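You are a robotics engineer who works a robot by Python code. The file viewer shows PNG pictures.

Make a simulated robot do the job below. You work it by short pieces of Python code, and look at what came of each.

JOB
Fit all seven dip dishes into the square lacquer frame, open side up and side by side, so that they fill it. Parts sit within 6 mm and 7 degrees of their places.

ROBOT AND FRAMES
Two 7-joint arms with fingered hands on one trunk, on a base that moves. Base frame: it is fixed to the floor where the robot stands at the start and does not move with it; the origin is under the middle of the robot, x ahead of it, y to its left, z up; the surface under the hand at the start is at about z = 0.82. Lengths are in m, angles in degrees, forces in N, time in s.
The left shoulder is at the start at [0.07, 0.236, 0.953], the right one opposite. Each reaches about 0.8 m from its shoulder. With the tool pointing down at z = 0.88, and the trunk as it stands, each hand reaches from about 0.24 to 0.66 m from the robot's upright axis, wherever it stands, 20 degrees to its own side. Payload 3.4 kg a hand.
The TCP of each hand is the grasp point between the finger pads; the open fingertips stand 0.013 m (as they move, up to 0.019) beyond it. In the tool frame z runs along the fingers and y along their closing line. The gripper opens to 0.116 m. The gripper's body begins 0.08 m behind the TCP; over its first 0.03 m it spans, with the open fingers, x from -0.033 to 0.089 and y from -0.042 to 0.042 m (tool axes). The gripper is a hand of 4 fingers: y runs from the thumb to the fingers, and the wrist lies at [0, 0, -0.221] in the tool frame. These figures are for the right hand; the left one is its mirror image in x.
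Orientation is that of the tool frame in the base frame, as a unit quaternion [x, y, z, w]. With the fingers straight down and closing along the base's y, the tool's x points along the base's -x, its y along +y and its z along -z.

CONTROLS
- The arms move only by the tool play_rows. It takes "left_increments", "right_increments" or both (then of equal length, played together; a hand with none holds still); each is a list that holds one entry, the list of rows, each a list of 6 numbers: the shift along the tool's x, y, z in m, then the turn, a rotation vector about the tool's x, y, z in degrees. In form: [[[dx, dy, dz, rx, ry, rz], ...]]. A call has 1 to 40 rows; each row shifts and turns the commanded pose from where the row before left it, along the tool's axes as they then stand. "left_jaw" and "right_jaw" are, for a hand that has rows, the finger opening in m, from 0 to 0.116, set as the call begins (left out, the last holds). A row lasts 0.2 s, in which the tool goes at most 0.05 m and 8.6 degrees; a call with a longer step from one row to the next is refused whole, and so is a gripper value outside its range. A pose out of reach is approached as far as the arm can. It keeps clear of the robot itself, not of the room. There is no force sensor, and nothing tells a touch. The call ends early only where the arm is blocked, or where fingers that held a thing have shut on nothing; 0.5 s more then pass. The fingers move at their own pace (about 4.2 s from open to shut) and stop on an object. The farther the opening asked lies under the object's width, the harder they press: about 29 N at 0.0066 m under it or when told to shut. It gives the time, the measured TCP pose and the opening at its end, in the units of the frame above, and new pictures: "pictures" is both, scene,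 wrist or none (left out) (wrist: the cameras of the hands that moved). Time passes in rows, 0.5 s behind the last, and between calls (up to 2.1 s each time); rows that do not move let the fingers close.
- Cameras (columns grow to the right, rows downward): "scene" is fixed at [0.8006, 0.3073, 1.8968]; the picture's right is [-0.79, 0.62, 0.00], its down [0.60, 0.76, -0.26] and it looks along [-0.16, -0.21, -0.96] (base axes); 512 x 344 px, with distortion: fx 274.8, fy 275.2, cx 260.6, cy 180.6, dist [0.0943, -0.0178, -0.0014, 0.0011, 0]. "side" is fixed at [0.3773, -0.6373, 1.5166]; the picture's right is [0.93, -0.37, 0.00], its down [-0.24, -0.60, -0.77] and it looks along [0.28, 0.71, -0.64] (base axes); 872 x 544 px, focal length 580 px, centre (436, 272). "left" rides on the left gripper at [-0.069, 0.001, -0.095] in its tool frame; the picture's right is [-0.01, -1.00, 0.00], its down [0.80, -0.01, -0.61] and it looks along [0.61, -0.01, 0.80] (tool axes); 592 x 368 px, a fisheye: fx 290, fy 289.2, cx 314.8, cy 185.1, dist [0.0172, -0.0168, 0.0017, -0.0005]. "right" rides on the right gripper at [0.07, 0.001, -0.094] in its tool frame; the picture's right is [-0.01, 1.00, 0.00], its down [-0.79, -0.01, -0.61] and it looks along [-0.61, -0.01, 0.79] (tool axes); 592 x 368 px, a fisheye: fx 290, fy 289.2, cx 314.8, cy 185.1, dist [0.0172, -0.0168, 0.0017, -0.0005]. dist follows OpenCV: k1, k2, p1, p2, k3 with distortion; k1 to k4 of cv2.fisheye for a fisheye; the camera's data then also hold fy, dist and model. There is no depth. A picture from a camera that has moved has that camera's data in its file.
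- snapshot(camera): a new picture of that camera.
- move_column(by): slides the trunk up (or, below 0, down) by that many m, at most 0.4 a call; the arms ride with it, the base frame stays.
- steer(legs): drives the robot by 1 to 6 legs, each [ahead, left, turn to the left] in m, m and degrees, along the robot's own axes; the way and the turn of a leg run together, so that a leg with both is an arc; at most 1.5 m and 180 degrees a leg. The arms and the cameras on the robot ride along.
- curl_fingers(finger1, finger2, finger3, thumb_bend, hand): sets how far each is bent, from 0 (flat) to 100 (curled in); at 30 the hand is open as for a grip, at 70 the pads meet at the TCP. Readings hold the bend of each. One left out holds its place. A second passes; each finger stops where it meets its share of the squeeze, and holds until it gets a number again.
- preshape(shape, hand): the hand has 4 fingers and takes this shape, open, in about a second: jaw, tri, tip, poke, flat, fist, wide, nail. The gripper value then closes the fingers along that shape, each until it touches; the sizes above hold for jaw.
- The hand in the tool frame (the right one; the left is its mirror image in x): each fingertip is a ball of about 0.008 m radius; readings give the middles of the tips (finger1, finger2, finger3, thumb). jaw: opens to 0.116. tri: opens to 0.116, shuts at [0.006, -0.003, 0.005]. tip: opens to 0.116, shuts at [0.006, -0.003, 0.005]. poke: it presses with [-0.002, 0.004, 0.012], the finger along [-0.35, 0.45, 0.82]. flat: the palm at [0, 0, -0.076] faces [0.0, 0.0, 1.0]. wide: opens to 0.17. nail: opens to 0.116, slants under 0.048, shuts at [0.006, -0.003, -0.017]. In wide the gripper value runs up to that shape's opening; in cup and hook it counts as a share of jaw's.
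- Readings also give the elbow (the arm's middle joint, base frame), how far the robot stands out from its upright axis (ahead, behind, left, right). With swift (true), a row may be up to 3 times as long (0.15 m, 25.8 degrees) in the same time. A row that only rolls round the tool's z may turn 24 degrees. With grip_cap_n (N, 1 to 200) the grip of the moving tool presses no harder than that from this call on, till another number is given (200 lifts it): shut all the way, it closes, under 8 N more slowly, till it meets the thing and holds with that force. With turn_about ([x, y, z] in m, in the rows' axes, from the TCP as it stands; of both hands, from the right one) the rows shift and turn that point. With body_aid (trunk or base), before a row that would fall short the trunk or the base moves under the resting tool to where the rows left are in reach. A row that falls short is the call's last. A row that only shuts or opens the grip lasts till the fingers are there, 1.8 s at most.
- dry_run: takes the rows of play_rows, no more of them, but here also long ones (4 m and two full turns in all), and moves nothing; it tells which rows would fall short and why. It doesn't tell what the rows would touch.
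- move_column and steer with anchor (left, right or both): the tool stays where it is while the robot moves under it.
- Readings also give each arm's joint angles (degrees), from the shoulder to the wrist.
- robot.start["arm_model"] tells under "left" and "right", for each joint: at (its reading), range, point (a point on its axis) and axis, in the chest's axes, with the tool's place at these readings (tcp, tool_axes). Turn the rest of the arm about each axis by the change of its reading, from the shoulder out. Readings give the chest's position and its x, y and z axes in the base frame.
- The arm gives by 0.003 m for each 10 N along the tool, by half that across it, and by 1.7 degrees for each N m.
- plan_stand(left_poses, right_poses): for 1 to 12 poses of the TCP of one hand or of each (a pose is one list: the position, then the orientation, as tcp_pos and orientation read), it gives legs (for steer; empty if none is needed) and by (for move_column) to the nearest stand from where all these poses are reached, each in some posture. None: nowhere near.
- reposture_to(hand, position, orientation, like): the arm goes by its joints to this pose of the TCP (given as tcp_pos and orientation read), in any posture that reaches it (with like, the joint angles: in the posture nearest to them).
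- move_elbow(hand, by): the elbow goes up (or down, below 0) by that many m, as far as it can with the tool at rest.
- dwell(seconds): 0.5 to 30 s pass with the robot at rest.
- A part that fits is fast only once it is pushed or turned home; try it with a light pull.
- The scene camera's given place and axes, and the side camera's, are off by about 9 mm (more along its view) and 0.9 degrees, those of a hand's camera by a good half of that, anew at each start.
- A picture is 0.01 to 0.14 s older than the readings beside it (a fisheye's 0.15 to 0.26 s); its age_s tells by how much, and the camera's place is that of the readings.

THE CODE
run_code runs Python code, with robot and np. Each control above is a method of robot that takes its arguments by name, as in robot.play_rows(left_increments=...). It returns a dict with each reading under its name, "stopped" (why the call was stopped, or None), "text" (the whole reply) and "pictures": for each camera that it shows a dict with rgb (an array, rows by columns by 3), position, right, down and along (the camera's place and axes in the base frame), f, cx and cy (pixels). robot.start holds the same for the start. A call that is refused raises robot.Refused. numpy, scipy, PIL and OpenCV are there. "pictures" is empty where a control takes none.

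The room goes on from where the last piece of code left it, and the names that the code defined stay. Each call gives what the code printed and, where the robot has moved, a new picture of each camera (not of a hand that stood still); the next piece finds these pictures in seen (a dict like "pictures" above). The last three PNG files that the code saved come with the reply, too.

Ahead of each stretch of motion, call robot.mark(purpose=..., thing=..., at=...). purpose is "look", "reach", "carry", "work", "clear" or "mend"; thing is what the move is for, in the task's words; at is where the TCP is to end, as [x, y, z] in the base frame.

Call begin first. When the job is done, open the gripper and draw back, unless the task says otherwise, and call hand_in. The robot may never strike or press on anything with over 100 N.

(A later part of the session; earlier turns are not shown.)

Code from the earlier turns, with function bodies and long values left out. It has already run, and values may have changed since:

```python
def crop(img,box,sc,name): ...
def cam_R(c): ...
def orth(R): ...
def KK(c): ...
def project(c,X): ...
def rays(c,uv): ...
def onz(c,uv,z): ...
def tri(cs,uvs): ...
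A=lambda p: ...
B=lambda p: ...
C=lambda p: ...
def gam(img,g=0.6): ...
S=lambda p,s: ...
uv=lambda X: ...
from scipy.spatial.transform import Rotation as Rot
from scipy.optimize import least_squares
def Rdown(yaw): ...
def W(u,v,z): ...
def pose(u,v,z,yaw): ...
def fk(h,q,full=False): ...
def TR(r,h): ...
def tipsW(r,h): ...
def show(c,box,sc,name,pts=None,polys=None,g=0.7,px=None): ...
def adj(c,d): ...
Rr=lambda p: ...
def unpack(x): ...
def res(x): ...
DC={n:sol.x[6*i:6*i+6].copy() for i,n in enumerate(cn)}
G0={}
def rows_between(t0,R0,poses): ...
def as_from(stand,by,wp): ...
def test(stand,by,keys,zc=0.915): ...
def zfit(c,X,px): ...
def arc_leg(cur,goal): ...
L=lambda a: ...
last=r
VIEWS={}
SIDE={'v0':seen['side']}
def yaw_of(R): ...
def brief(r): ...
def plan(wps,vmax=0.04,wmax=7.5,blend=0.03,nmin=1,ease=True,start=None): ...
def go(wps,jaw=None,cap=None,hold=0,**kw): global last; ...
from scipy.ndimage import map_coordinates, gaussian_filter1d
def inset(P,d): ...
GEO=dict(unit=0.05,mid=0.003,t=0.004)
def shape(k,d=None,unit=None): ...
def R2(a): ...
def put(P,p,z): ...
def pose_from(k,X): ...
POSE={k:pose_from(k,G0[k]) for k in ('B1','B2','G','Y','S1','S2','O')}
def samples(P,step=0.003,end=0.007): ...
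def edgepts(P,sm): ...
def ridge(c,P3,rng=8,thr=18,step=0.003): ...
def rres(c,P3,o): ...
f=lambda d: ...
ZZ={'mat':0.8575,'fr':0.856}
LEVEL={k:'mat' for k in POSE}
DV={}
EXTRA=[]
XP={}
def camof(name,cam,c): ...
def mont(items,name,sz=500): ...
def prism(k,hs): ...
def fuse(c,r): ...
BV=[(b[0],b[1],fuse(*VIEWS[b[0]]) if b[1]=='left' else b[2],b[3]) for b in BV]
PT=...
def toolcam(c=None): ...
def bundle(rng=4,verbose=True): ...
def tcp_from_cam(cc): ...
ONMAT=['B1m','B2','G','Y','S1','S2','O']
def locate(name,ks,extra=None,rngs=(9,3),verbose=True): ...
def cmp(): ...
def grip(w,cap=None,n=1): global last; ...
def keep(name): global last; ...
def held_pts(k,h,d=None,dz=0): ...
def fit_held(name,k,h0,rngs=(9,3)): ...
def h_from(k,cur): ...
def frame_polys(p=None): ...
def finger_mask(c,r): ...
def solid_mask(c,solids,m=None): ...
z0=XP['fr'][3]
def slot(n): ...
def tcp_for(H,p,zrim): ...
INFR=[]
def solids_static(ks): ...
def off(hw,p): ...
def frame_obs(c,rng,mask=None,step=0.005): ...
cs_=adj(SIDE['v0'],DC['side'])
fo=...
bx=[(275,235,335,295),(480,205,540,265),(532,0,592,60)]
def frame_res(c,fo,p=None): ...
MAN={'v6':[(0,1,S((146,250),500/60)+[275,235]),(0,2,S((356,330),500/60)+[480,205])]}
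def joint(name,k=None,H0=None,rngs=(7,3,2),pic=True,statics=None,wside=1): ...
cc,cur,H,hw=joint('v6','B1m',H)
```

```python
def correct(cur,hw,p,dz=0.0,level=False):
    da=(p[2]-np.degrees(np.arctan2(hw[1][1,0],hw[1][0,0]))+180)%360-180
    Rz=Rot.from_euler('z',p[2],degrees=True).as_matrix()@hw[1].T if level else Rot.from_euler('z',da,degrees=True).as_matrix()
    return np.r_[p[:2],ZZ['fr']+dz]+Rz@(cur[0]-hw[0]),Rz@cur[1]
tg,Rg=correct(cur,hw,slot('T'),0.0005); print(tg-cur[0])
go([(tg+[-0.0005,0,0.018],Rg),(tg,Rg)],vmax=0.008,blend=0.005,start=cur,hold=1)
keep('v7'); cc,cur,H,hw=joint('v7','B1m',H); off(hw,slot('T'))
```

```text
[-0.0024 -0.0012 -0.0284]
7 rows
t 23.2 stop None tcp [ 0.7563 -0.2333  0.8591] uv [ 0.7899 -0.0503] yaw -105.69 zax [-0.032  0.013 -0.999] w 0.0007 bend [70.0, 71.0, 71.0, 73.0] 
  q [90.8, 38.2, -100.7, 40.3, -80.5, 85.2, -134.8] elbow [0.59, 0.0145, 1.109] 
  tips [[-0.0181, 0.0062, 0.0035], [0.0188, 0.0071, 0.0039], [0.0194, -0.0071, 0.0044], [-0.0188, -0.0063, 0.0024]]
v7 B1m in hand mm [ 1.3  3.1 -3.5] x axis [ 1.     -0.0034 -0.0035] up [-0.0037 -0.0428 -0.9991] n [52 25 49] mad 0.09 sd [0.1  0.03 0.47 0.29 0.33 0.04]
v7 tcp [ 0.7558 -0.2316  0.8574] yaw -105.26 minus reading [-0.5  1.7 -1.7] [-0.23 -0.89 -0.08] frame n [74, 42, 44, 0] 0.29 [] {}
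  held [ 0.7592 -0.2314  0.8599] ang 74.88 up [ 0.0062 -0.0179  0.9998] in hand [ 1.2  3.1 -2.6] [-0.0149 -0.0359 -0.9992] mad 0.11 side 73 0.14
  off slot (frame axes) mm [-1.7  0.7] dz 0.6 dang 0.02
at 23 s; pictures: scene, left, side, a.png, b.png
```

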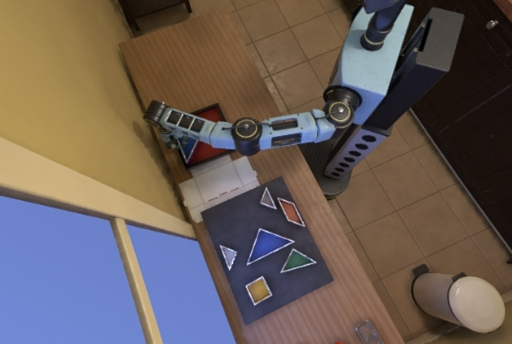

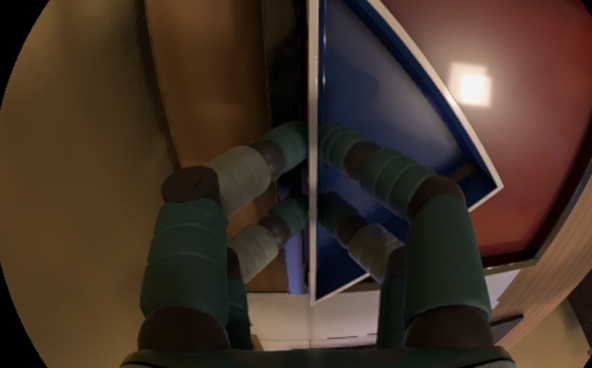

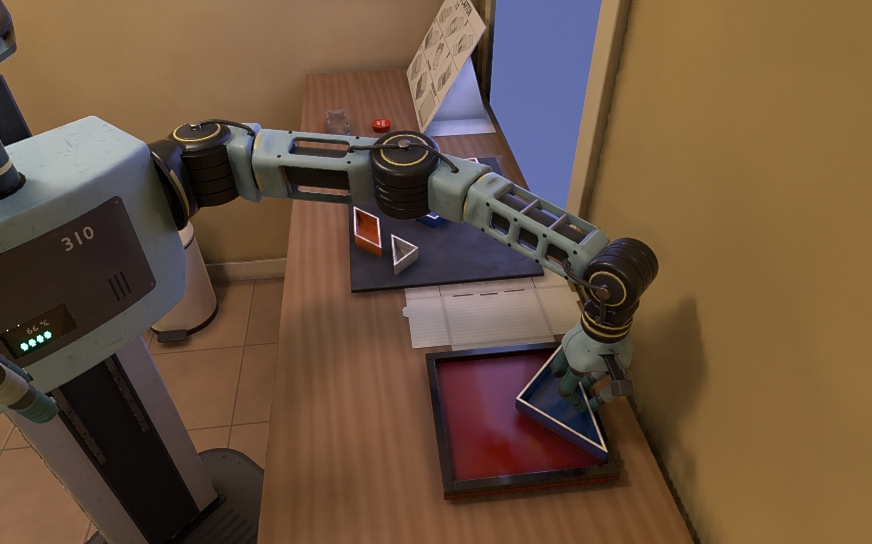

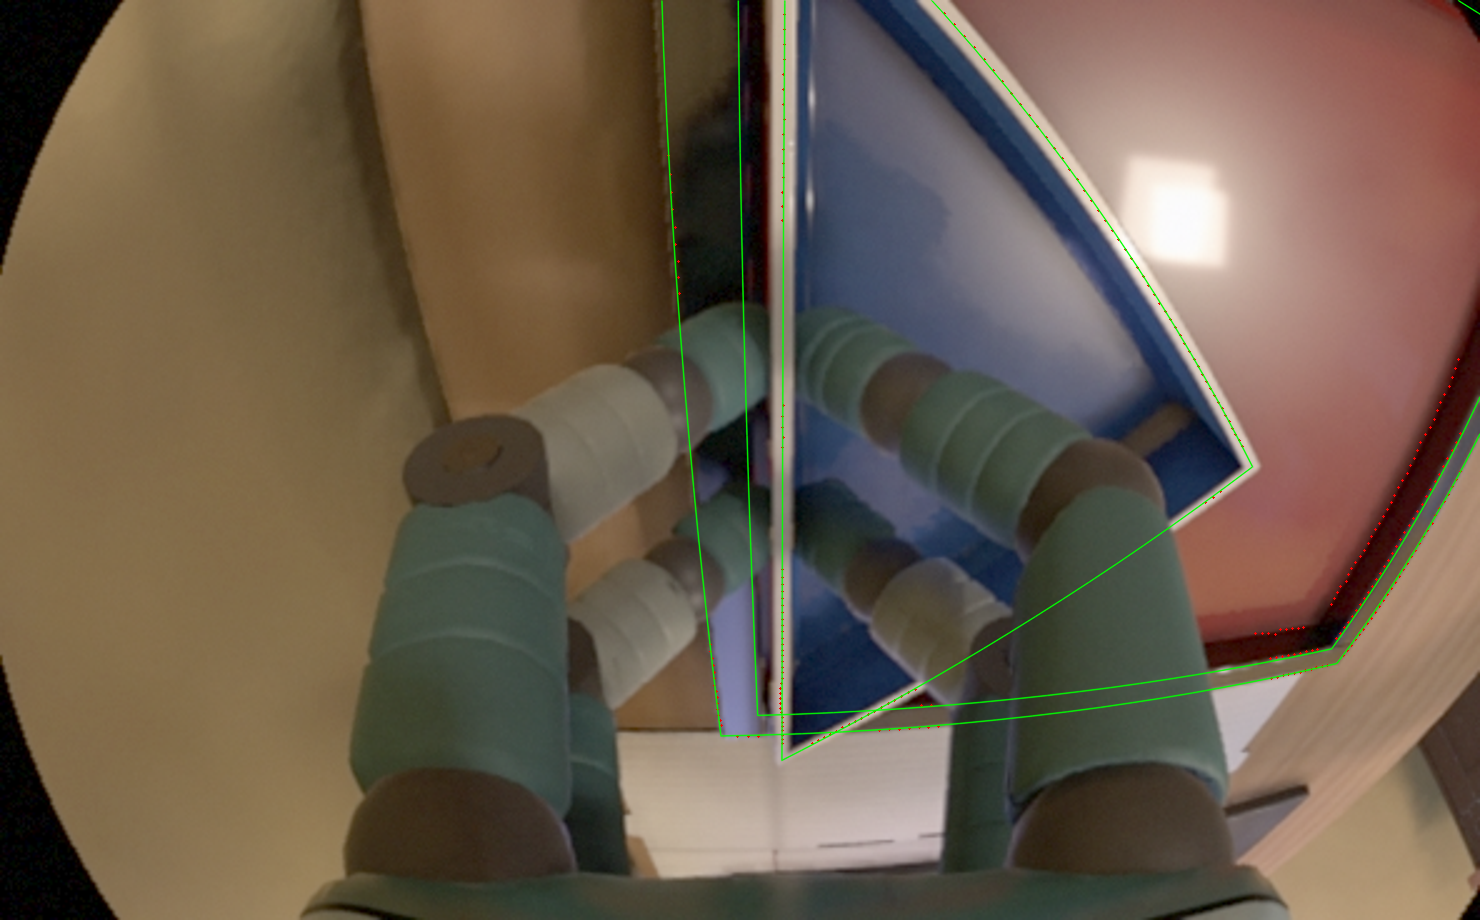

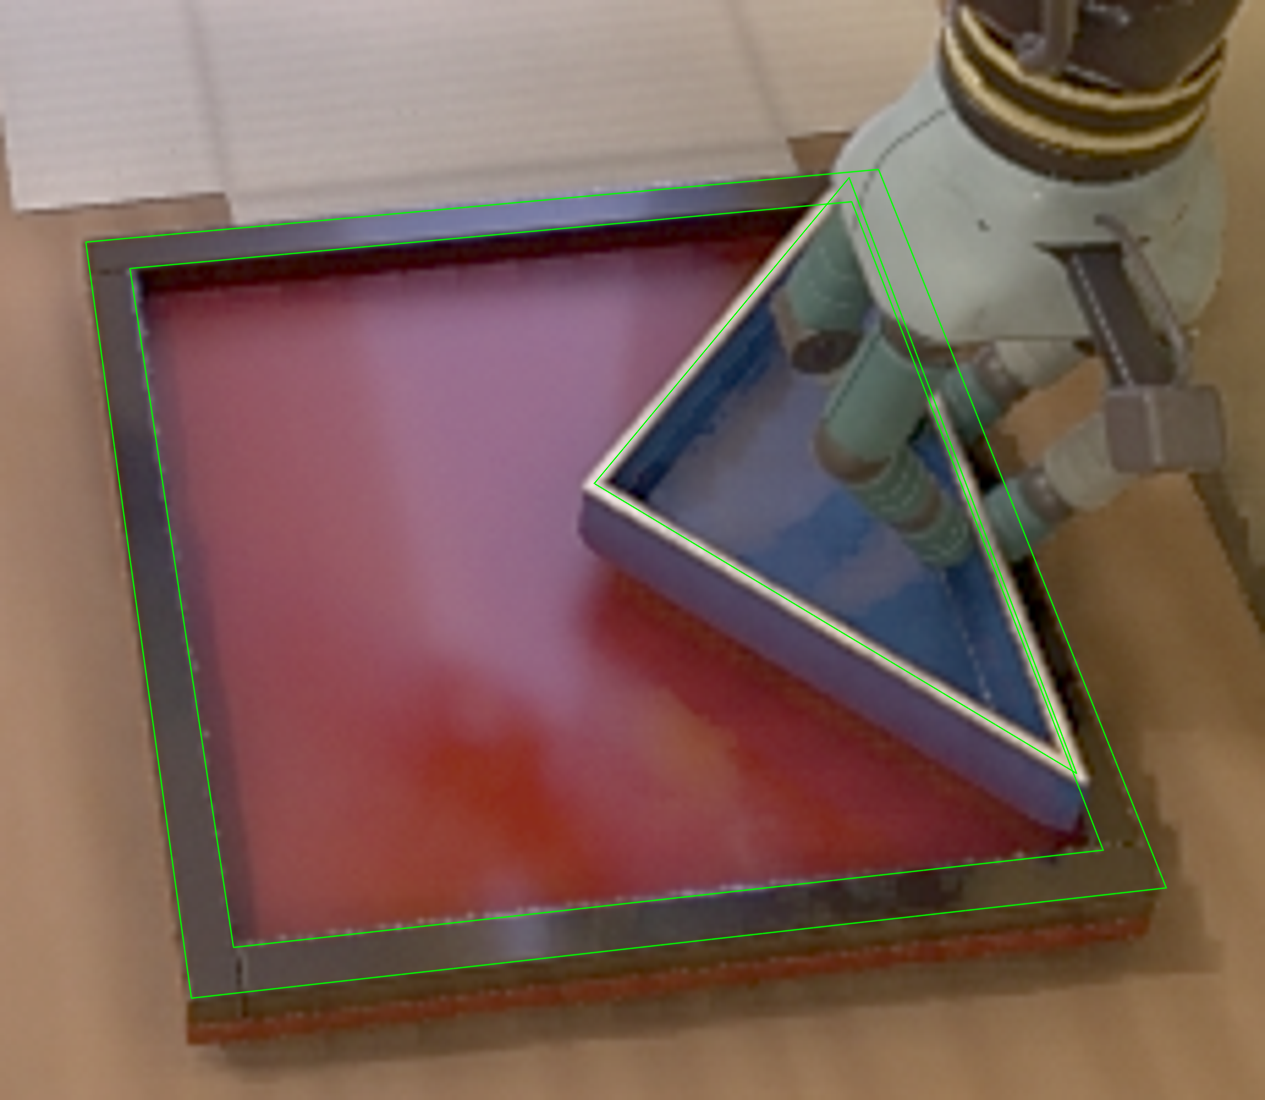

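```python
tg,Rg=correct(cur,hw,slot('T'),-0.002); print(tg-cur[0])
go([(tg,Rg)],vmax=0.006,start=cur,hold=1)
keep('v8'); cc,cur,H,hw=joint('v8','B1m',H); off(hw,slot('T'))
```

```text
[ 0.0015 -0.0011 -0.0026]
3 rows
t 24.1 stop None tcp [ 0.7568 -0.2356  0.8578] uv [ 0.7909 -0.0524] yaw -105.69 zax [-0.031  0.014 -0.999] w 0.0008 bend [71.0, 71.0, 71.0, 73.0] 
  q [90.5, 37.3, -100.6, 38.6, -80.4, 85.2, -135.6] elbow [0.5873, 0.0155, 1.1067] 
  tips [[-0.0181, 0.0062, 0.0035], [0.0188, 0.0071, 0.0039], [0.0194, -0.0071, 0.0044], [-0.0188, -0.0063, 0.0024]]
v8 B1m in hand mm [ 1.4  3.  -3.7] x axis [ 1.     -0.0039 -0.0014] up [-0.0016 -0.0458 -0.999 ] n [47 25 49] mad 0.08 sd [0.1  0.03 0.47 0.29 0.32 0.04]
v8 tcp [ 0.756  -0.2327  0.8564] yaw -105.31 minus reading [-0.8  2.9 -1.4] [-0.37 -0.58  0.  ] frame n [74, 43, 44, 0] 0.27 [] {}
  held [ 0.7593 -0.2324  0.8589] ang 74.85 up [ 0.0016 -0.0135  0.9999] in hand [ 1.2  3.  -2.7] [-0.0148 -0.0368 -0.9992] mad 0.1 side 74 0.11
  off slot (frame axes) mm [-1.3 -0.3] dz -0.4 dang -0.01
at 24 s; pictures: scene, side, a.png, b.png
```

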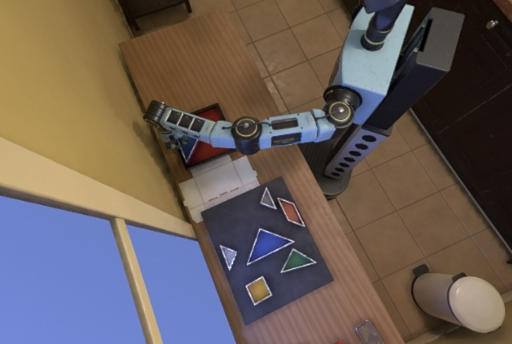

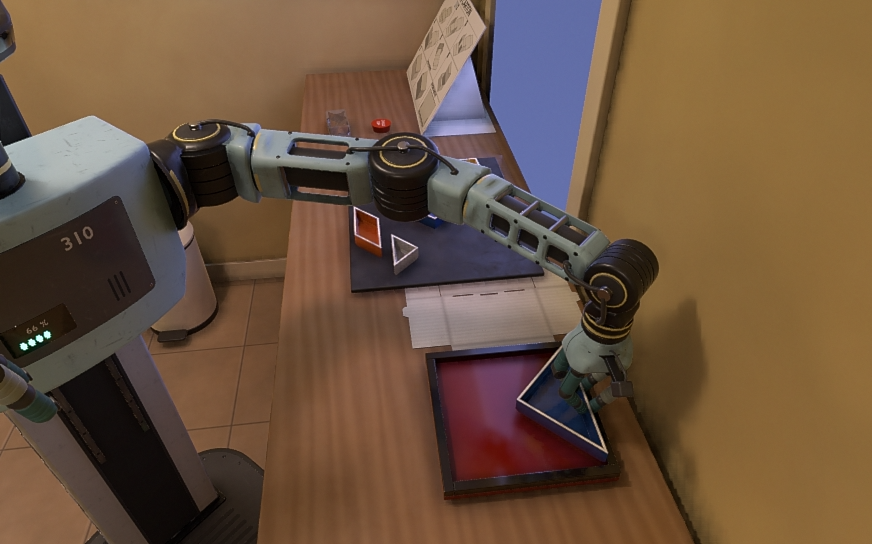

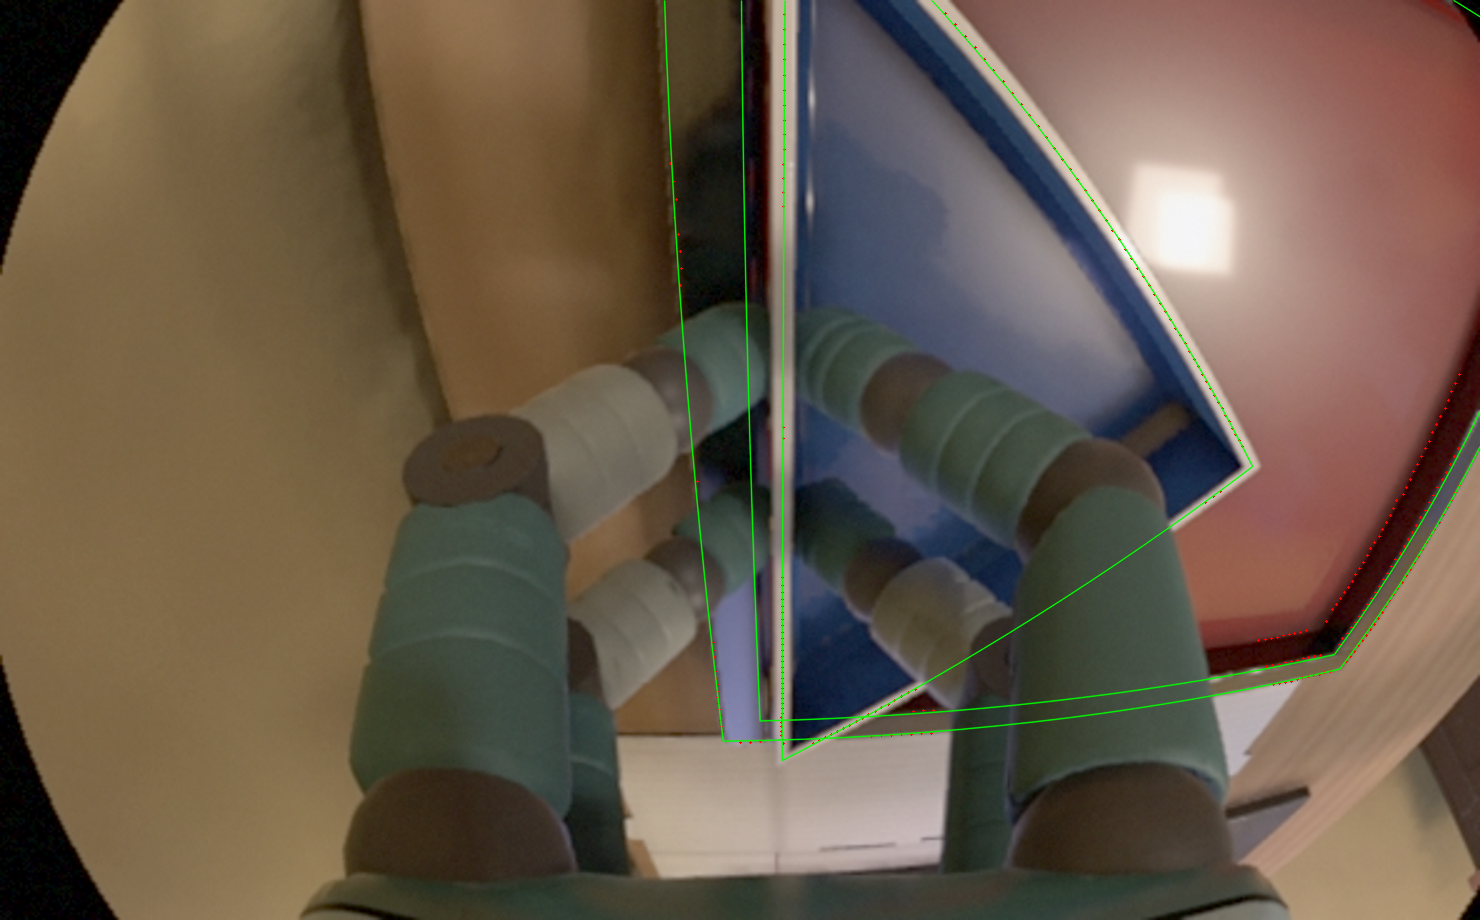

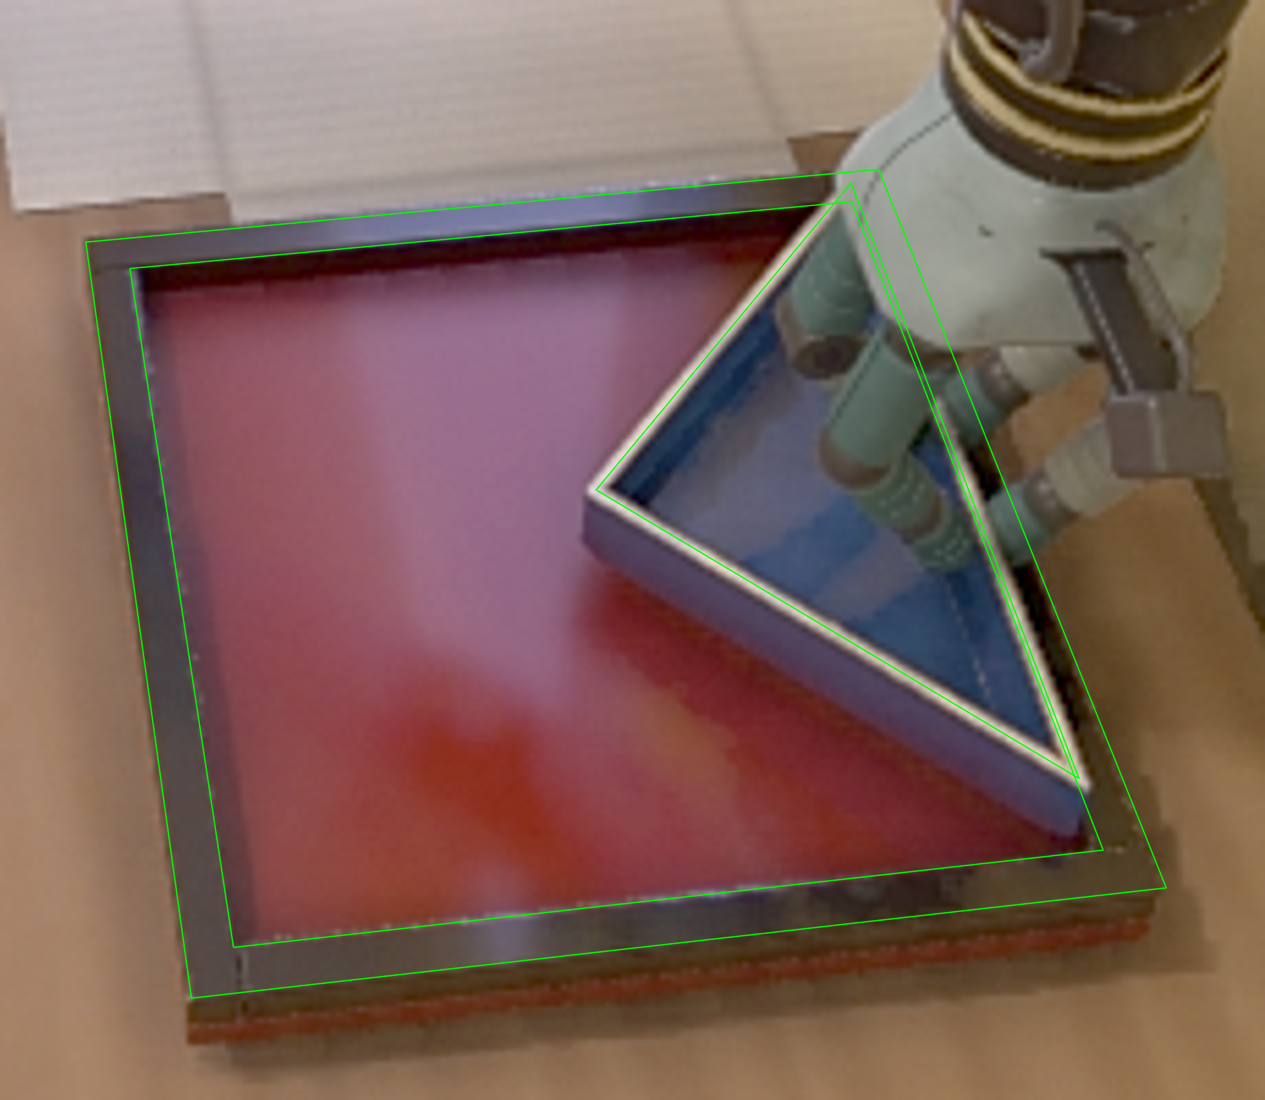

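```python
def release(jaw,up=0.05,steps=(0.0004,0.001,0.003,0.008)):
    global last
    t0,R0=TR(last,'left'); rest=up-sum(steps); n=int(np.ceil(rest/0.016)); zs_=np.cumsum(list(steps)+[rest/n]*n)
    rows=rows_between(t0,R0,[(t0+[0,0,z],R0) for z in zs_])
    a=dict(left_increments=[rows])
    if jaw is not None: a['left_jaw']=jaw
    last=robot.play_rows(**a); brief(last)
robot.mark(purpose='clear',thing='first large blue dip dish',at=L(cur[0]+[0,0,0.055]))
release(0.022,0.055)
POSE['BT']=np.r_[hw[0][:2],np.degrees(np.arctan2(hw[1][1,0],hw[1][0,0]))]; LEVEL['BT']='fr'; INFR.append('BT')
keep('v9'); cc,cur,_,_=joint('v9')
```

```text
t 27.1 stop None tcp [ 0.7572 -0.2362  0.9104] uv [ 0.7914 -0.0529] yaw -105.53 zax [-0.031  0.014 -0.999] w 0.024 bend [62.0, 62.0, 62.0, 62.0] 
  q [95.9, 37.4, -99.9, 38.4, -80.9, 91.2, -135.6] elbow [0.5852, 0.0163, 1.1324] 
  tips [[-0.0194, 0.0195, 0.004], [0.0186, 0.0194, 0.0058], [0.0183, -0.02, 0.0048], [-0.0188, -0.0186, 0.004]]
v9 tcp [ 0.7574 -0.2312  0.9122] yaw -105.30 minus reading [0.2 5.  1.8] [-0.92 -0.2   0.35] frame n [101, 66, 70, 0] 0.3 [] {'BT': (94, 0.1)}
at 27 s; pictures: scene, left, side, a.png, b.png
```

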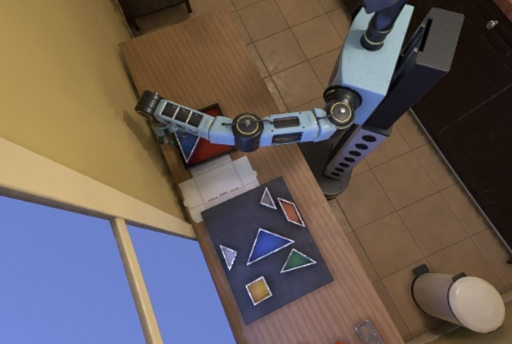

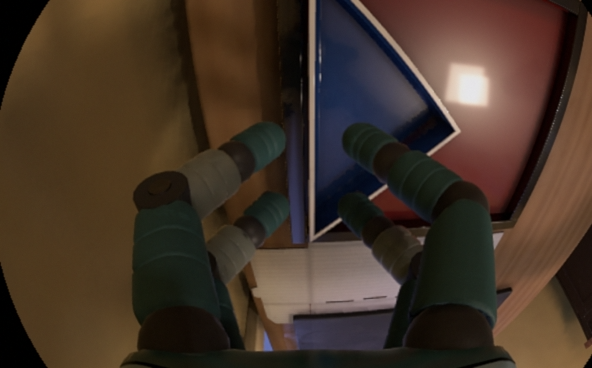

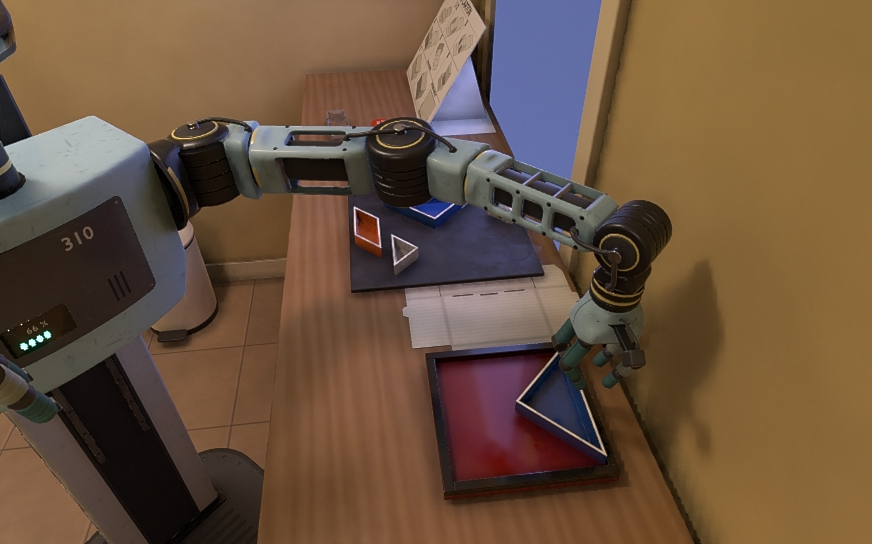

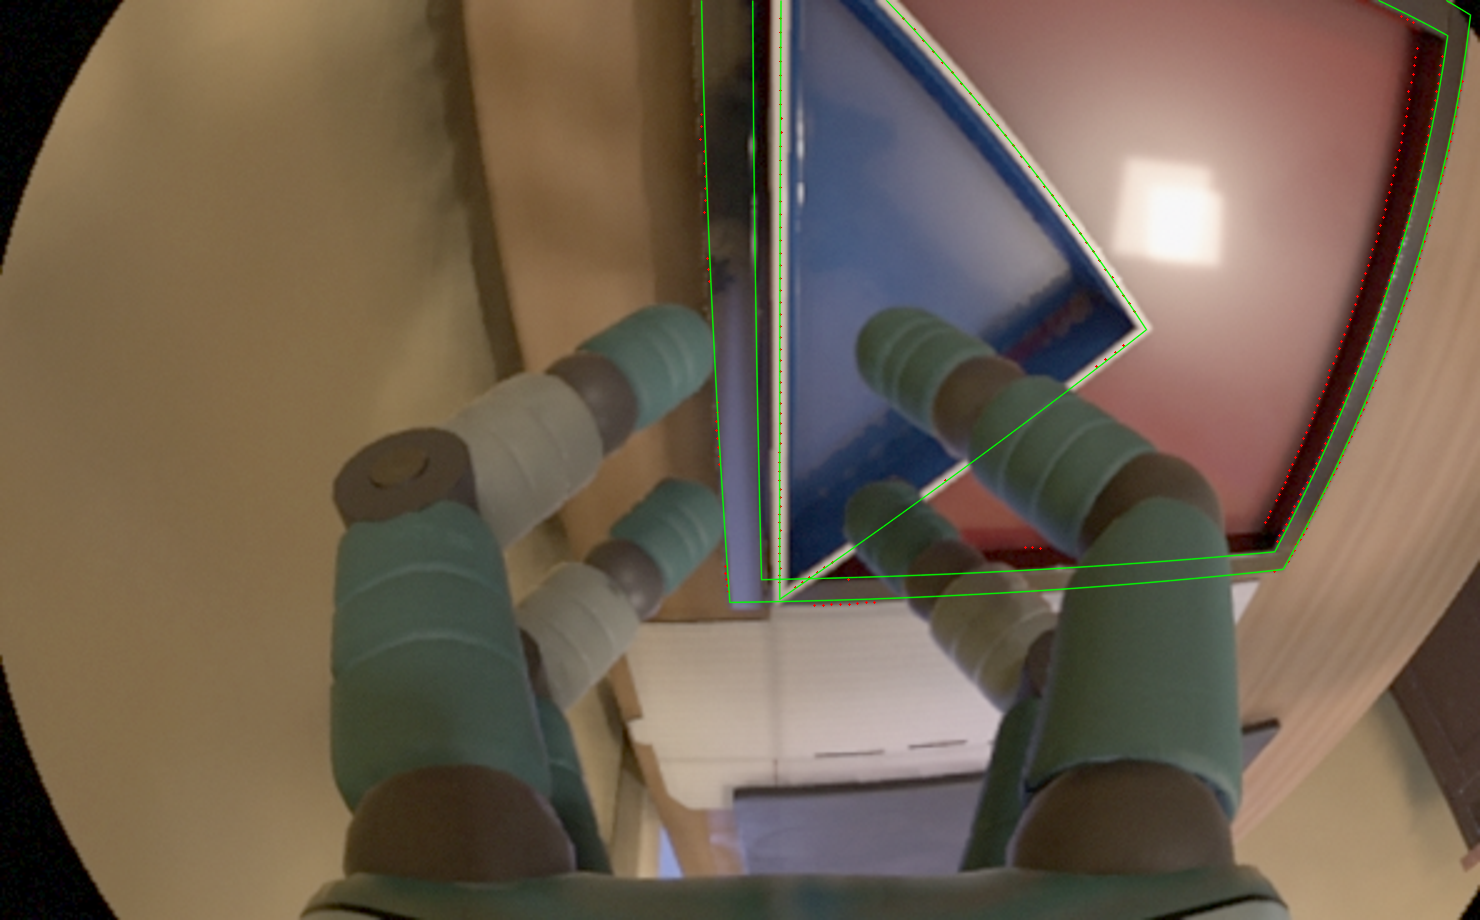

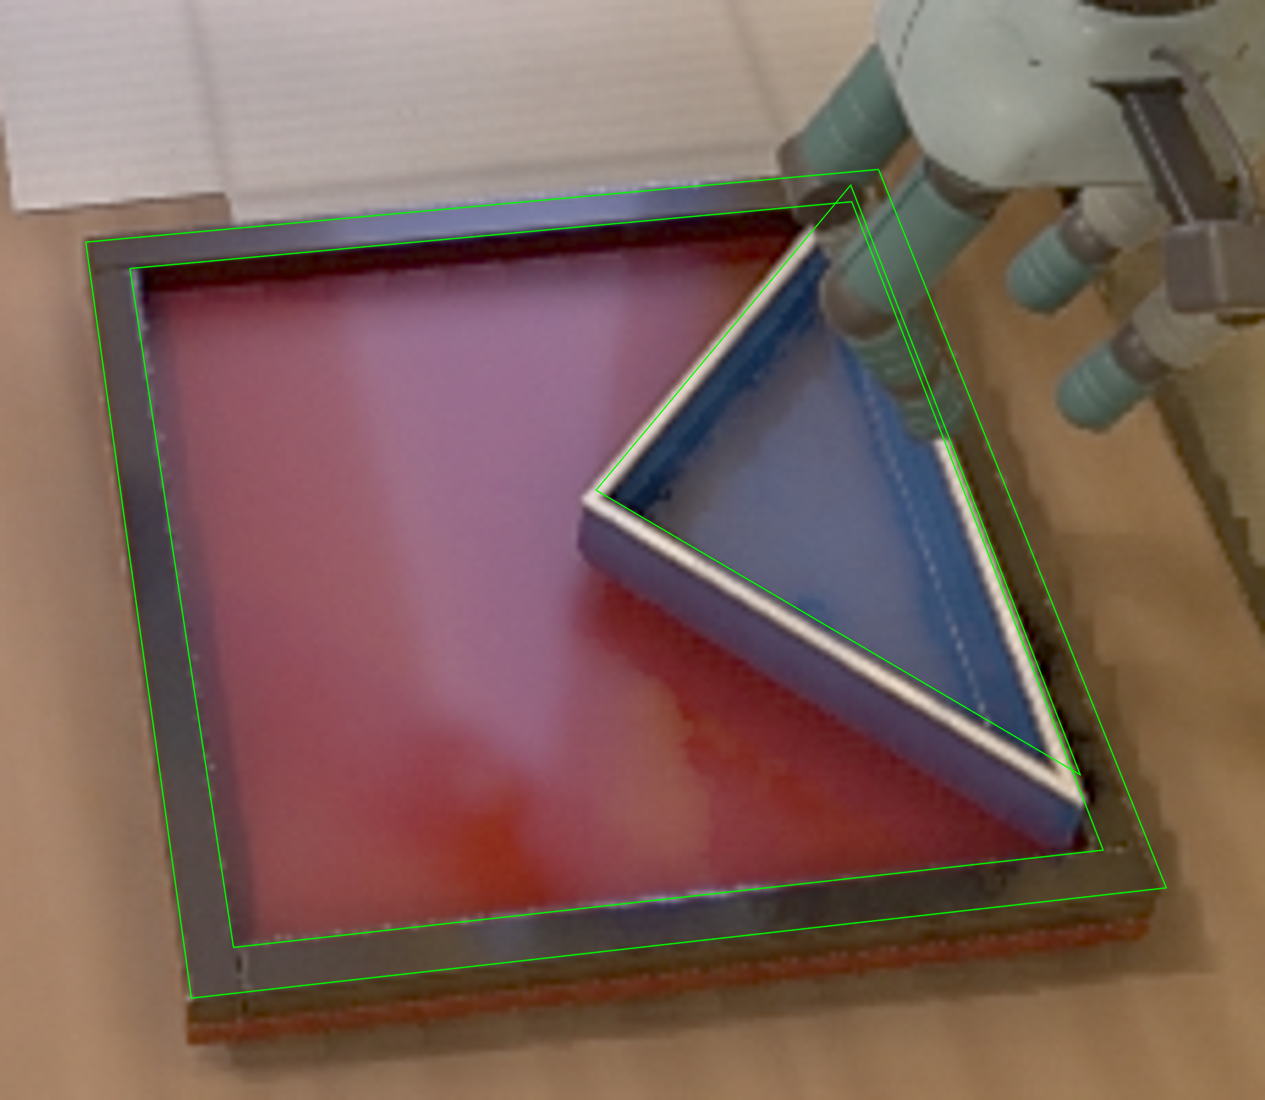

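```python
XP['sf']=np.zeros(2); XP['sm']=np.zeros(2); FC=XP['fr'][:2].copy(); MC=np.array([0.74,0.29])
def dzs(Q):
    Q=np.atleast_2d(Q)[:,:2]; return (Q-FC)@XP['sf'] if Q[:,1].mean()<-0.02 else (Q-MC)@XP['sm']
def put(P,p,z): Q=np.atleast_2d(P)@R2(p[2]).T+p[:2]; return np.c_[Q,z+dzs(Q)]
def Rplane(p):
    s_=XP['sf'] if p[1]<-0.02 else XP['sm']; return Rot.from_rotvec([s_[1],-s_[0],0]).as_matrix()@Rot.from_euler('z',p[2],degrees=True).as_matrix()
ZZ['fr']-=0.0025; XP['sf']=np.array([0.003,0.012])
BV[:]=[b for b in BV if b[0]!='v3']+[('v4','left',fuse(*VIEWS['v4']),['B2','G','S1','O']),('v5b','left',fuse(*VIEWS['v5b']),['B2','G','Y','O']),('v9','left',fuse(*VIEWS['v9']),['BT']),('s9','side',SIDE['v9'],['BT'])]
DV['v9']=np.zeros(6)
FO={}
def upd_fo(names,rng=2.5):
    FO.clear()
    for b in BV:
        if b[0] in names:
            c=camof(*b[:3]); m=finger_mask(*VIEWS[b[0]]) if b[1]=='left' else None
            m=solid_mask(c,solids_static([k for k in b[3] if LEVEL[k]=='fr']),m)
            if b[0]=='s9': m[:390,548:]=1
            FO[b[0]]=frame_obs(c,rng if b[1]=='left' else 1.5,m,0.004)
PT['matc']['v9']=S((1277,722),2.5)
PT['matd']={'v0':S((123,152),2.5),'v9':S((733,798),2.5),'s0':A((1253,795)),'c0':B((254,612))}; XP['matd']=G0['mat'][1].copy()
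del PT['matc']['v9']
EXTRA[1:]=[lambda cs:np.concatenate([frame_res(cs[n],fo)/0.5 for n,fo in FO.items()]+[XP['sf']/.02,XP['sm']/.01])]
upd_fo(['v9','s9'],5); bundle(6,False); upd_fo(['v9','s9']); O=bundle(3); cmp()
```

```text
cost 372.13214519271514 2796
DC left [-0.04 -2.83 -5.02  0.24 -0.34 -0.05] +- [0.36 0.53 0.47 0.11 0.12 0.1 ]
DC side [-2.42 -5.8   8.61  0.68  0.   -0.13] +- [1.53 1.43 1.63 0.09 0.1  0.12]
DC scene [ 7.52  3.36  8.61 -0.42 -1.   -0.64] +- [4.91 4.48 1.87 0.25 0.27 0.12]
DV v0 [ 0.52 -0.53 -1.89  0.1  -0.01 -0.11] +- 
DV v1 [-0.73 -1.56  0.84  0.04 -0.12  0.01] +- 
DV v2 [ 0.12  0.17 -1.59 -0.15  0.01 -0.05] +- 
DV v4 [-0.2   0.5  -0.29 -0.02 -0.05  0.04] +- 
DV v5b [ 0.46  0.12  0.59  0.03  0.43 -0.04] +- 
DV v9 [ 0.52  1.39  0.36  0.03 -0.21  0.14] +- 
POSE B1 [0.77516, 0.17639, 170.78574] +- [0.00067, 0.00061, 0.11672]
POSE B1m [0.7477, 0.1902, 172.06898] +- [0.00067, 0.0006, 0.11142]
POSE B2 [0.74471, 0.33074, 166.03078] +- [0.00084, 0.00073, 0.11213]
POSE BT [0.75838, -0.23496, 74.76219] +- [0.00074, 0.00076, 0.13083]
POSE G [0.69977, 0.42995, 156.04353] +- [0.00098, 0.00085, 0.12545]
POSE O [0.60826, 0.23144, 75.44837] +- [0.00072, 0.00063, 0.15614]
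POSE S1 [0.61247, 0.17506, -105.13886] +- [0.00065, 0.00057, 0.16998]
POSE S2 [0.88378, 0.23497, 74.59166] +- [0.00079, 0.00074, 0.1663]
POSE Y [0.84908, 0.36277, -11.526] +- [0.00093, 0.00085, 0.22569]
ZZ mat [0.85722] +- [0.00083]
ZZ fr [0.85759] +- [0.00097]
GEO unit [0.04983] +- [0.00012]
GEO mid [0.00271] +- [6e-05]
XP matc [0.51949, 0.12778, 0.82897] +- [0.00081, 0.0007, 0.00089]
XP frc [0.5832, -0.06925, 0.84208] +- [0.00065, 0.00067, 0.00079]
XP fri [0.59189, -0.08469, 0.8425] +- [0.00065, 0.00068, 0.00081]
XP fr [0.66322, -0.20815, -15.11843, 0.84217, 0.10133, 0.1132] +- [0.00067, 0.00078, 0.13601, 0.00108, 0.00023, 0.00025]
XP sf [0.00022, 0.01362] +- [0.00257, 0.00194]
XP sm [-0.0019, -0.00649] +- [0.00188, 0.00181]
XP matd [0.85688, 0.04438, 0.82776] +- [0.00099, 0.00113, 0.00122]
v0 324 mad 0.06; v1 325 mad 0.04; v2 321 mad 0.05; s0 316 mad 0.05; s2 65 mad 0.05; c0 284 mad 0.06; v4 192 mad 0.04; v5b 176 mad 0.04; v9 78 mad 0.06; s9 53 mad 0.04; 
v0 [ 0.4534 -0.1372  1.1006] read [ 0.3  1.7 -0.9] camread [-0.9  1.6 -1.5] fk [-1.8  2.1  0.6] rot [ 0.03 -0.06  0.03]
v1 [0.7278 0.0713 0.9844] read [-0.3 -0.8  1.8] camread [-1.1 -0.   1.2] fk [-0.7 -0.2  2.2] rot [ 0.08 -0.16  0.08]
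v2 [0.771  0.1771 0.8942] read [-0.5 -0.1 -1.1] camread [-1.4  0.6 -1.4] fk [-0.   0.9  0.1] rot [-0.01  0.09 -0.  ]
v4 [0.7495 0.188  0.8548] read [ 0.5  0.4 -0.7] camread [-0.5 -0.7 -0.1] fk [-0.4 -0.6  1.4] rot [0.06 0.11 0.02]
v5b [0.7489 0.1883 0.9064] read [ 0.4 -0.5  0.3] camread [0.7 0.1 0.3] fk [ 0.  -0.   1.2] rot [-0.2  -0.05  0.23]
v9 [ 0.7566 -0.2351  0.9111] read [ 0.6 -1.1 -0.7] camread [ 0.6 -1.6 -0.3] fk [0.2 1.  1.6] rot [ 0.02 -0.28 -0.04]
at 27 s; pictures: none, as the robot has not moved
```

```python
def zrim(p): return ZZ['fr' if p[1]<-0.02 else 'mat']+dzs(p)[0]
def tcp_for(H,p,dz=0):
    R=Rplane(p)@H[1].T; return np.r_[p[:2],zrim(p)+dz]-R@H[0],R
def off(hw,p):
    f=XP['fr']; d=R2(-f[2])@(hw[0][:2]-p[:2]); print('  off slot (frame axes) mm',(d*1e3).round(1),'dz %.1f'%((hw[0][2]-zrim(p))*1e3),'rot',np.degrees(Rot.from_matrix(hw[1]@Rplane(p).T).as_rotvec()).round(2))
def h_from(k,cur):
    t,R=cur; return (R.T@(np.r_[POSE[k][:2],zrim(POSE[k])]-t),R.T@Rplane(POSE[k]))
def offp(k,sl):
    p=slot(sl); print(k,'off slot',(R2(-XP['fr'][2])@(POSE[k][:2]-p[:2])*1e3).round(1),round((POSE[k][2]-p[2]+180)%360-180,2))
offp('BT','T')
g=put([0,GEO['mid']],POSE['B2'],ZZ['mat']-0.001)[0]; gy=POSE['B2'][2]-180
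robot.mark(purpose='reach',thing='second large blue dip dish',at=L(g))
go([(W(0.73,0.14,0.92),Rdown(-72)),(g+[0,0,0.04],Rdown(gy))],vmax=0.045,blend=0.1,hold=1)
keep('v10'); cc,cur=locate('v10',ONMAT)
show(cc,(0,0,592,368),2.5,'a.png',polys=[put(shape(k),POSE[k],ZZ['mat']) for k in ONMAT])
```

```text
BT off slot [-2.1 -1.4] -0.12
16 rows
t 31.1 stop None tcp [0.746  0.3277 0.8954] uv [0.6489 0.4928] yaw -14.25 zax [ 0.002 -0.    -1.   ] w 0.0238 bend [62.0, 62.0, 62.0, 62.0] 
  q [99.4, 133.6, -90.2, 92.6, -96.2, 96.6, -86.0] elbow [0.4491, 0.3959, 1.085] 
  tips [[-0.0194, 0.0195, 0.004], [0.0186, 0.0194, 0.0058], [0.0183, -0.02, 0.0048], [-0.0188, -0.0186, 0.004]]
v10 seen tcp [0.7463 0.3296 0.8966] yaw -14.18 zax [ 0.0015 -0.0016 -1.    ] minus reading mm [0.3 1.9 1.2] {'B2': (104, 0.06), 'G': (15, 0.09), 'Y': (31, 0.05), 'S1': (54, 0.08), 'O': (25, 0.1)}
at 31 s; pictures: scene, left, side, a.png
```

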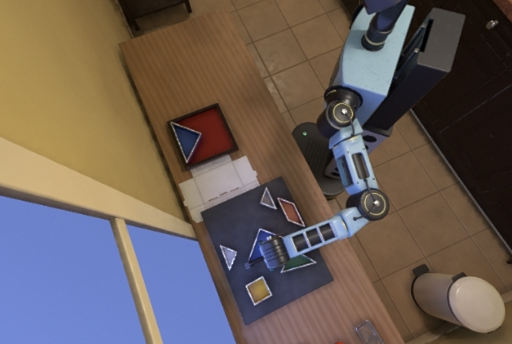

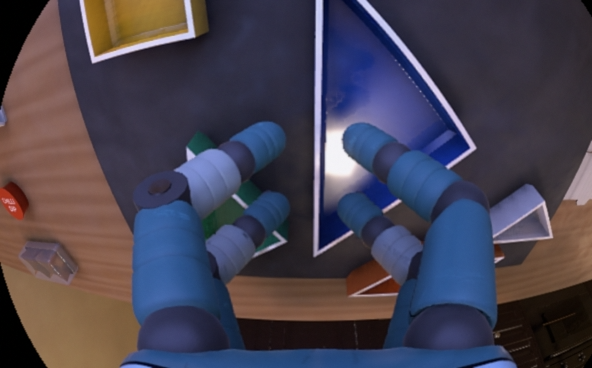

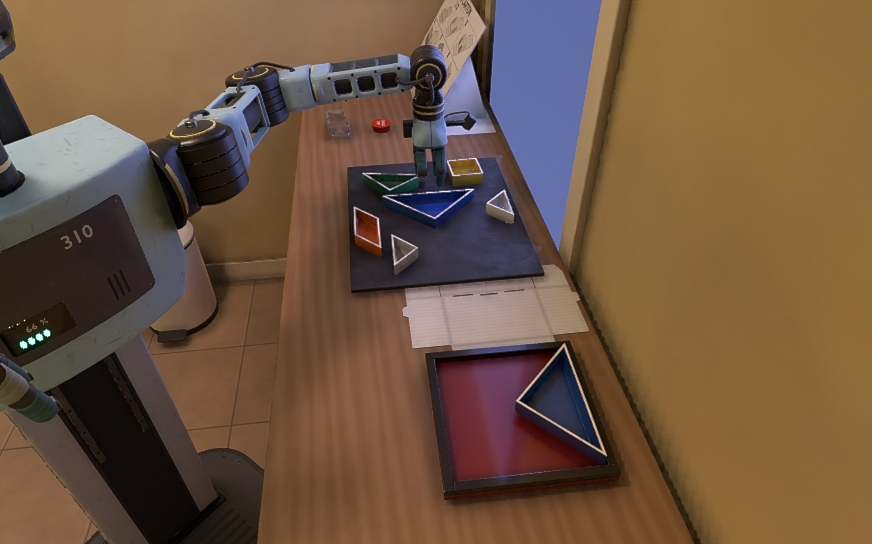

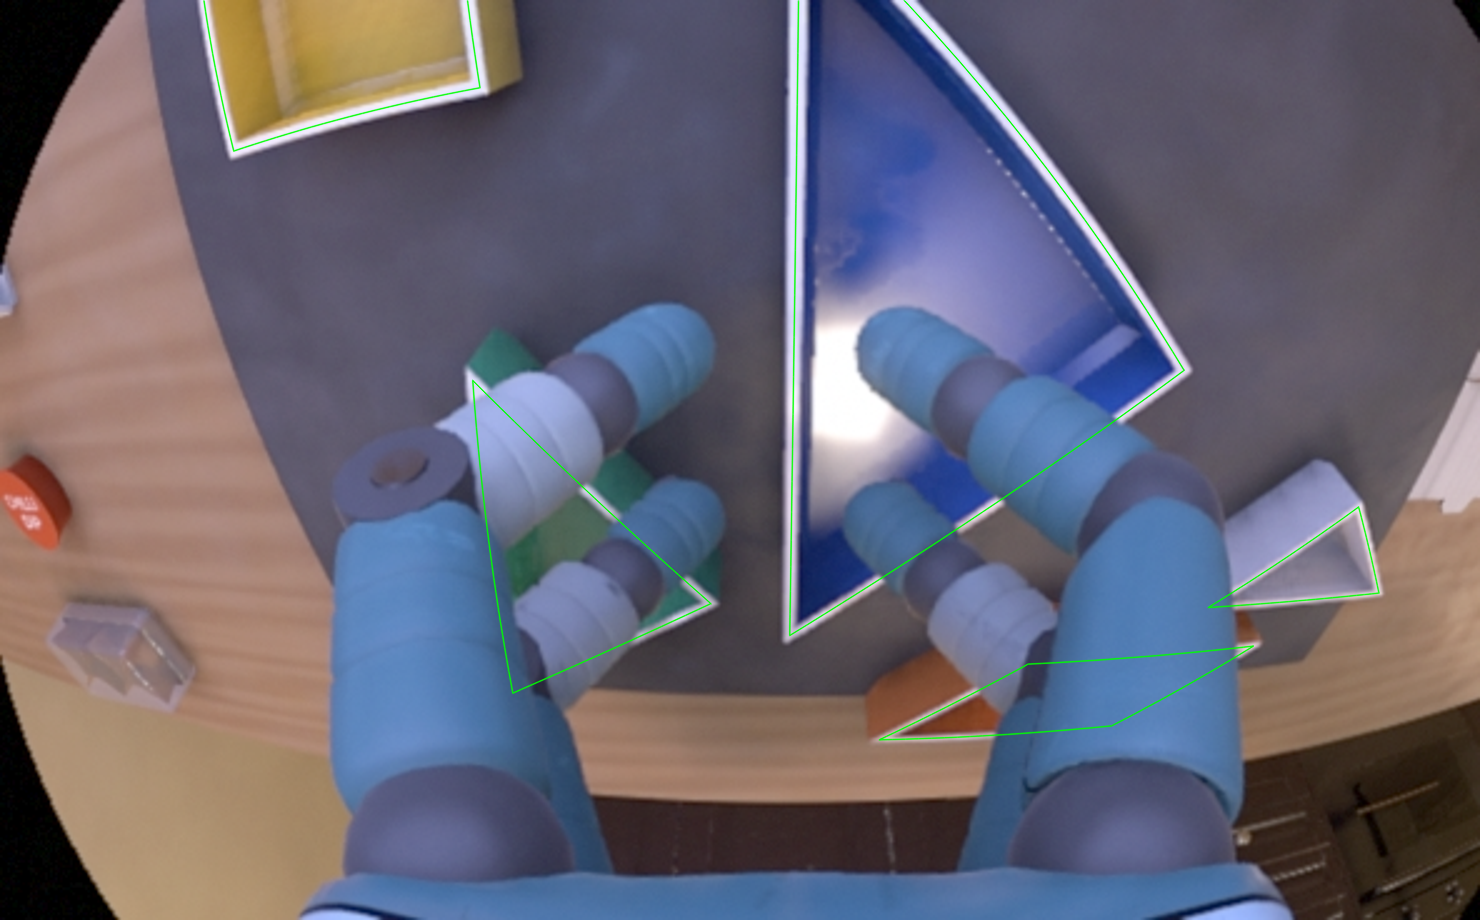

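```python
SIDE['v10']=seen['side']
keep('v10'); cc,cur=locate('v10',ONMAT)
BV+=[('v10','left',fuse(*VIEWS['v10']),list(ONMAT))]
g=put([0,GEO['mid']],POSE['B2'],ZZ['mat']-0.0005)[0]
go([(g+[0,0,0.02],Rdown(gy)),(g,Rdown(gy))],vmax=0.015,blend=0.012,start=cur)
grip(0.0,n=2)
ONMAT.remove('B2'); keep('v11'); cc,cur=locate('v11',ONMAT); print(g)
H=fit_held('v11','B2',h_from('B2',cur))
tg,Rg=tcp_for(H,slot('L'))
robot.mark(purpose='carry',thing='second large blue dip dish',at=L(tg))
go([(cur[0]+[0,0,0.05],Rdown(gy))],vmax=0.015,start=cur)
keep('v12'); cc,cur=locate('v12',ONMAT); H=fit_held('v12','B2',H)
```

```text
v10 seen tcp [0.7463 0.3296 0.8966] yaw -14.18 zax [ 0.0015 -0.0016 -1.    ] minus reading mm [0.3 1.9 1.2] {'B2': (104, 0.06), 'G': (14, 0.08), 'Y': (31, 0.05), 'S1': (54, 0.07), 'O': (24, 0.09)}
5 rows
t 32.4 stop None tcp [0.7446 0.3276 0.8561] uv [0.6475 0.4924] yaw -14.14 zax [-0.002  0.    -1.   ] w 0.0238 bend [62.0, 62.0, 62.0, 62.0] 
  q [100.9, 134.4, -97.2, 92.8, -97.6, 91.0, -85.9] elbow [0.4462, 0.3909, 1.0764] 
  tips [[-0.0194, 0.0195, 0.004], [0.0186, 0.0194, 0.0058], [0.0183, -0.02, 0.0048], [-0.0188, -0.0186, 0.004]]
t 34.0 stop None tcp [0.7446 0.3277 0.8556] uv [0.6475 0.4925] yaw -14.25 zax [ 0.  0. -1.] w 0.0002 bend [70.0, 70.0, 71.0, 72.0] 
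  q [100.9, 134.4, -97.2, 92.8, -97.6, 90.9, -86.0] elbow [0.4462, 0.3909, 1.0764] 
  tips [[-0.0189, 0.0078, 0.0044], [0.0194, 0.0066, 0.003], [0.0197, -0.0072, 0.0039], [-0.0193, -0.0057, 0.0034]]
v11 seen tcp [0.7449 0.3278 0.8545] yaw -14.24 zax [-0.0014 -0.0003 -1.    ] minus reading mm [ 0.3  0.1 -1.1] {'G': (12, 0.06), 'Y': (24, 0.06), 'S1': (56, 0.04), 'O': (25, 0.09)}
[0.7441 0.3281 0.8565]
v11 B2 in hand mm [ 0.7  3.8 -2.2] x axis [ 1.     -0.0076 -0.0033] up [-0.0033  0.0106 -0.9999] n [79 27 48] mad 0.04 sd [0.08 0.02 0.41 0.28 0.28 0.02]
6 rows
t 35.7 stop None tcp [0.7443 0.3273 0.907 ] uv [0.6473 0.492 ] yaw -13.67 zax [-0.002  0.002 -1.   ] w 0.0002 bend [70.0, 70.0, 71.0, 72.0] 
  q [98.6, 133.4, -88.2, 93.0, -95.7, 98.3, -85.2] elbow [0.4482, 0.3958, 1.0862] 
  tips [[-0.0189, 0.0078, 0.0044], [0.0194, 0.0066, 0.003], [0.0197, -0.0072, 0.0039], [-0.0191, -0.0056, 0.0041]]
v12 seen tcp [0.7456 0.328  0.904 ] yaw -13.70 zax [-0.0029  0.0033 -1.    ] minus reading mm [ 1.3  0.7 -3. ] {'G': (12, 0.09), 'Y': (30, 0.04), 'S1': (56, 0.07), 'O': (21, 0.08)}
v12 B2 in hand mm [ 0.7  3.8 -2.4] x axis [ 0.9999 -0.0114 -0.0056] up [-0.0058 -0.0155 -0.9999] n [79 26 48] mad 0.04 sd [0.09 0.02 0.41 0.27 0.28 0.02]
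at 36 s; pictures: scene, left, side
```

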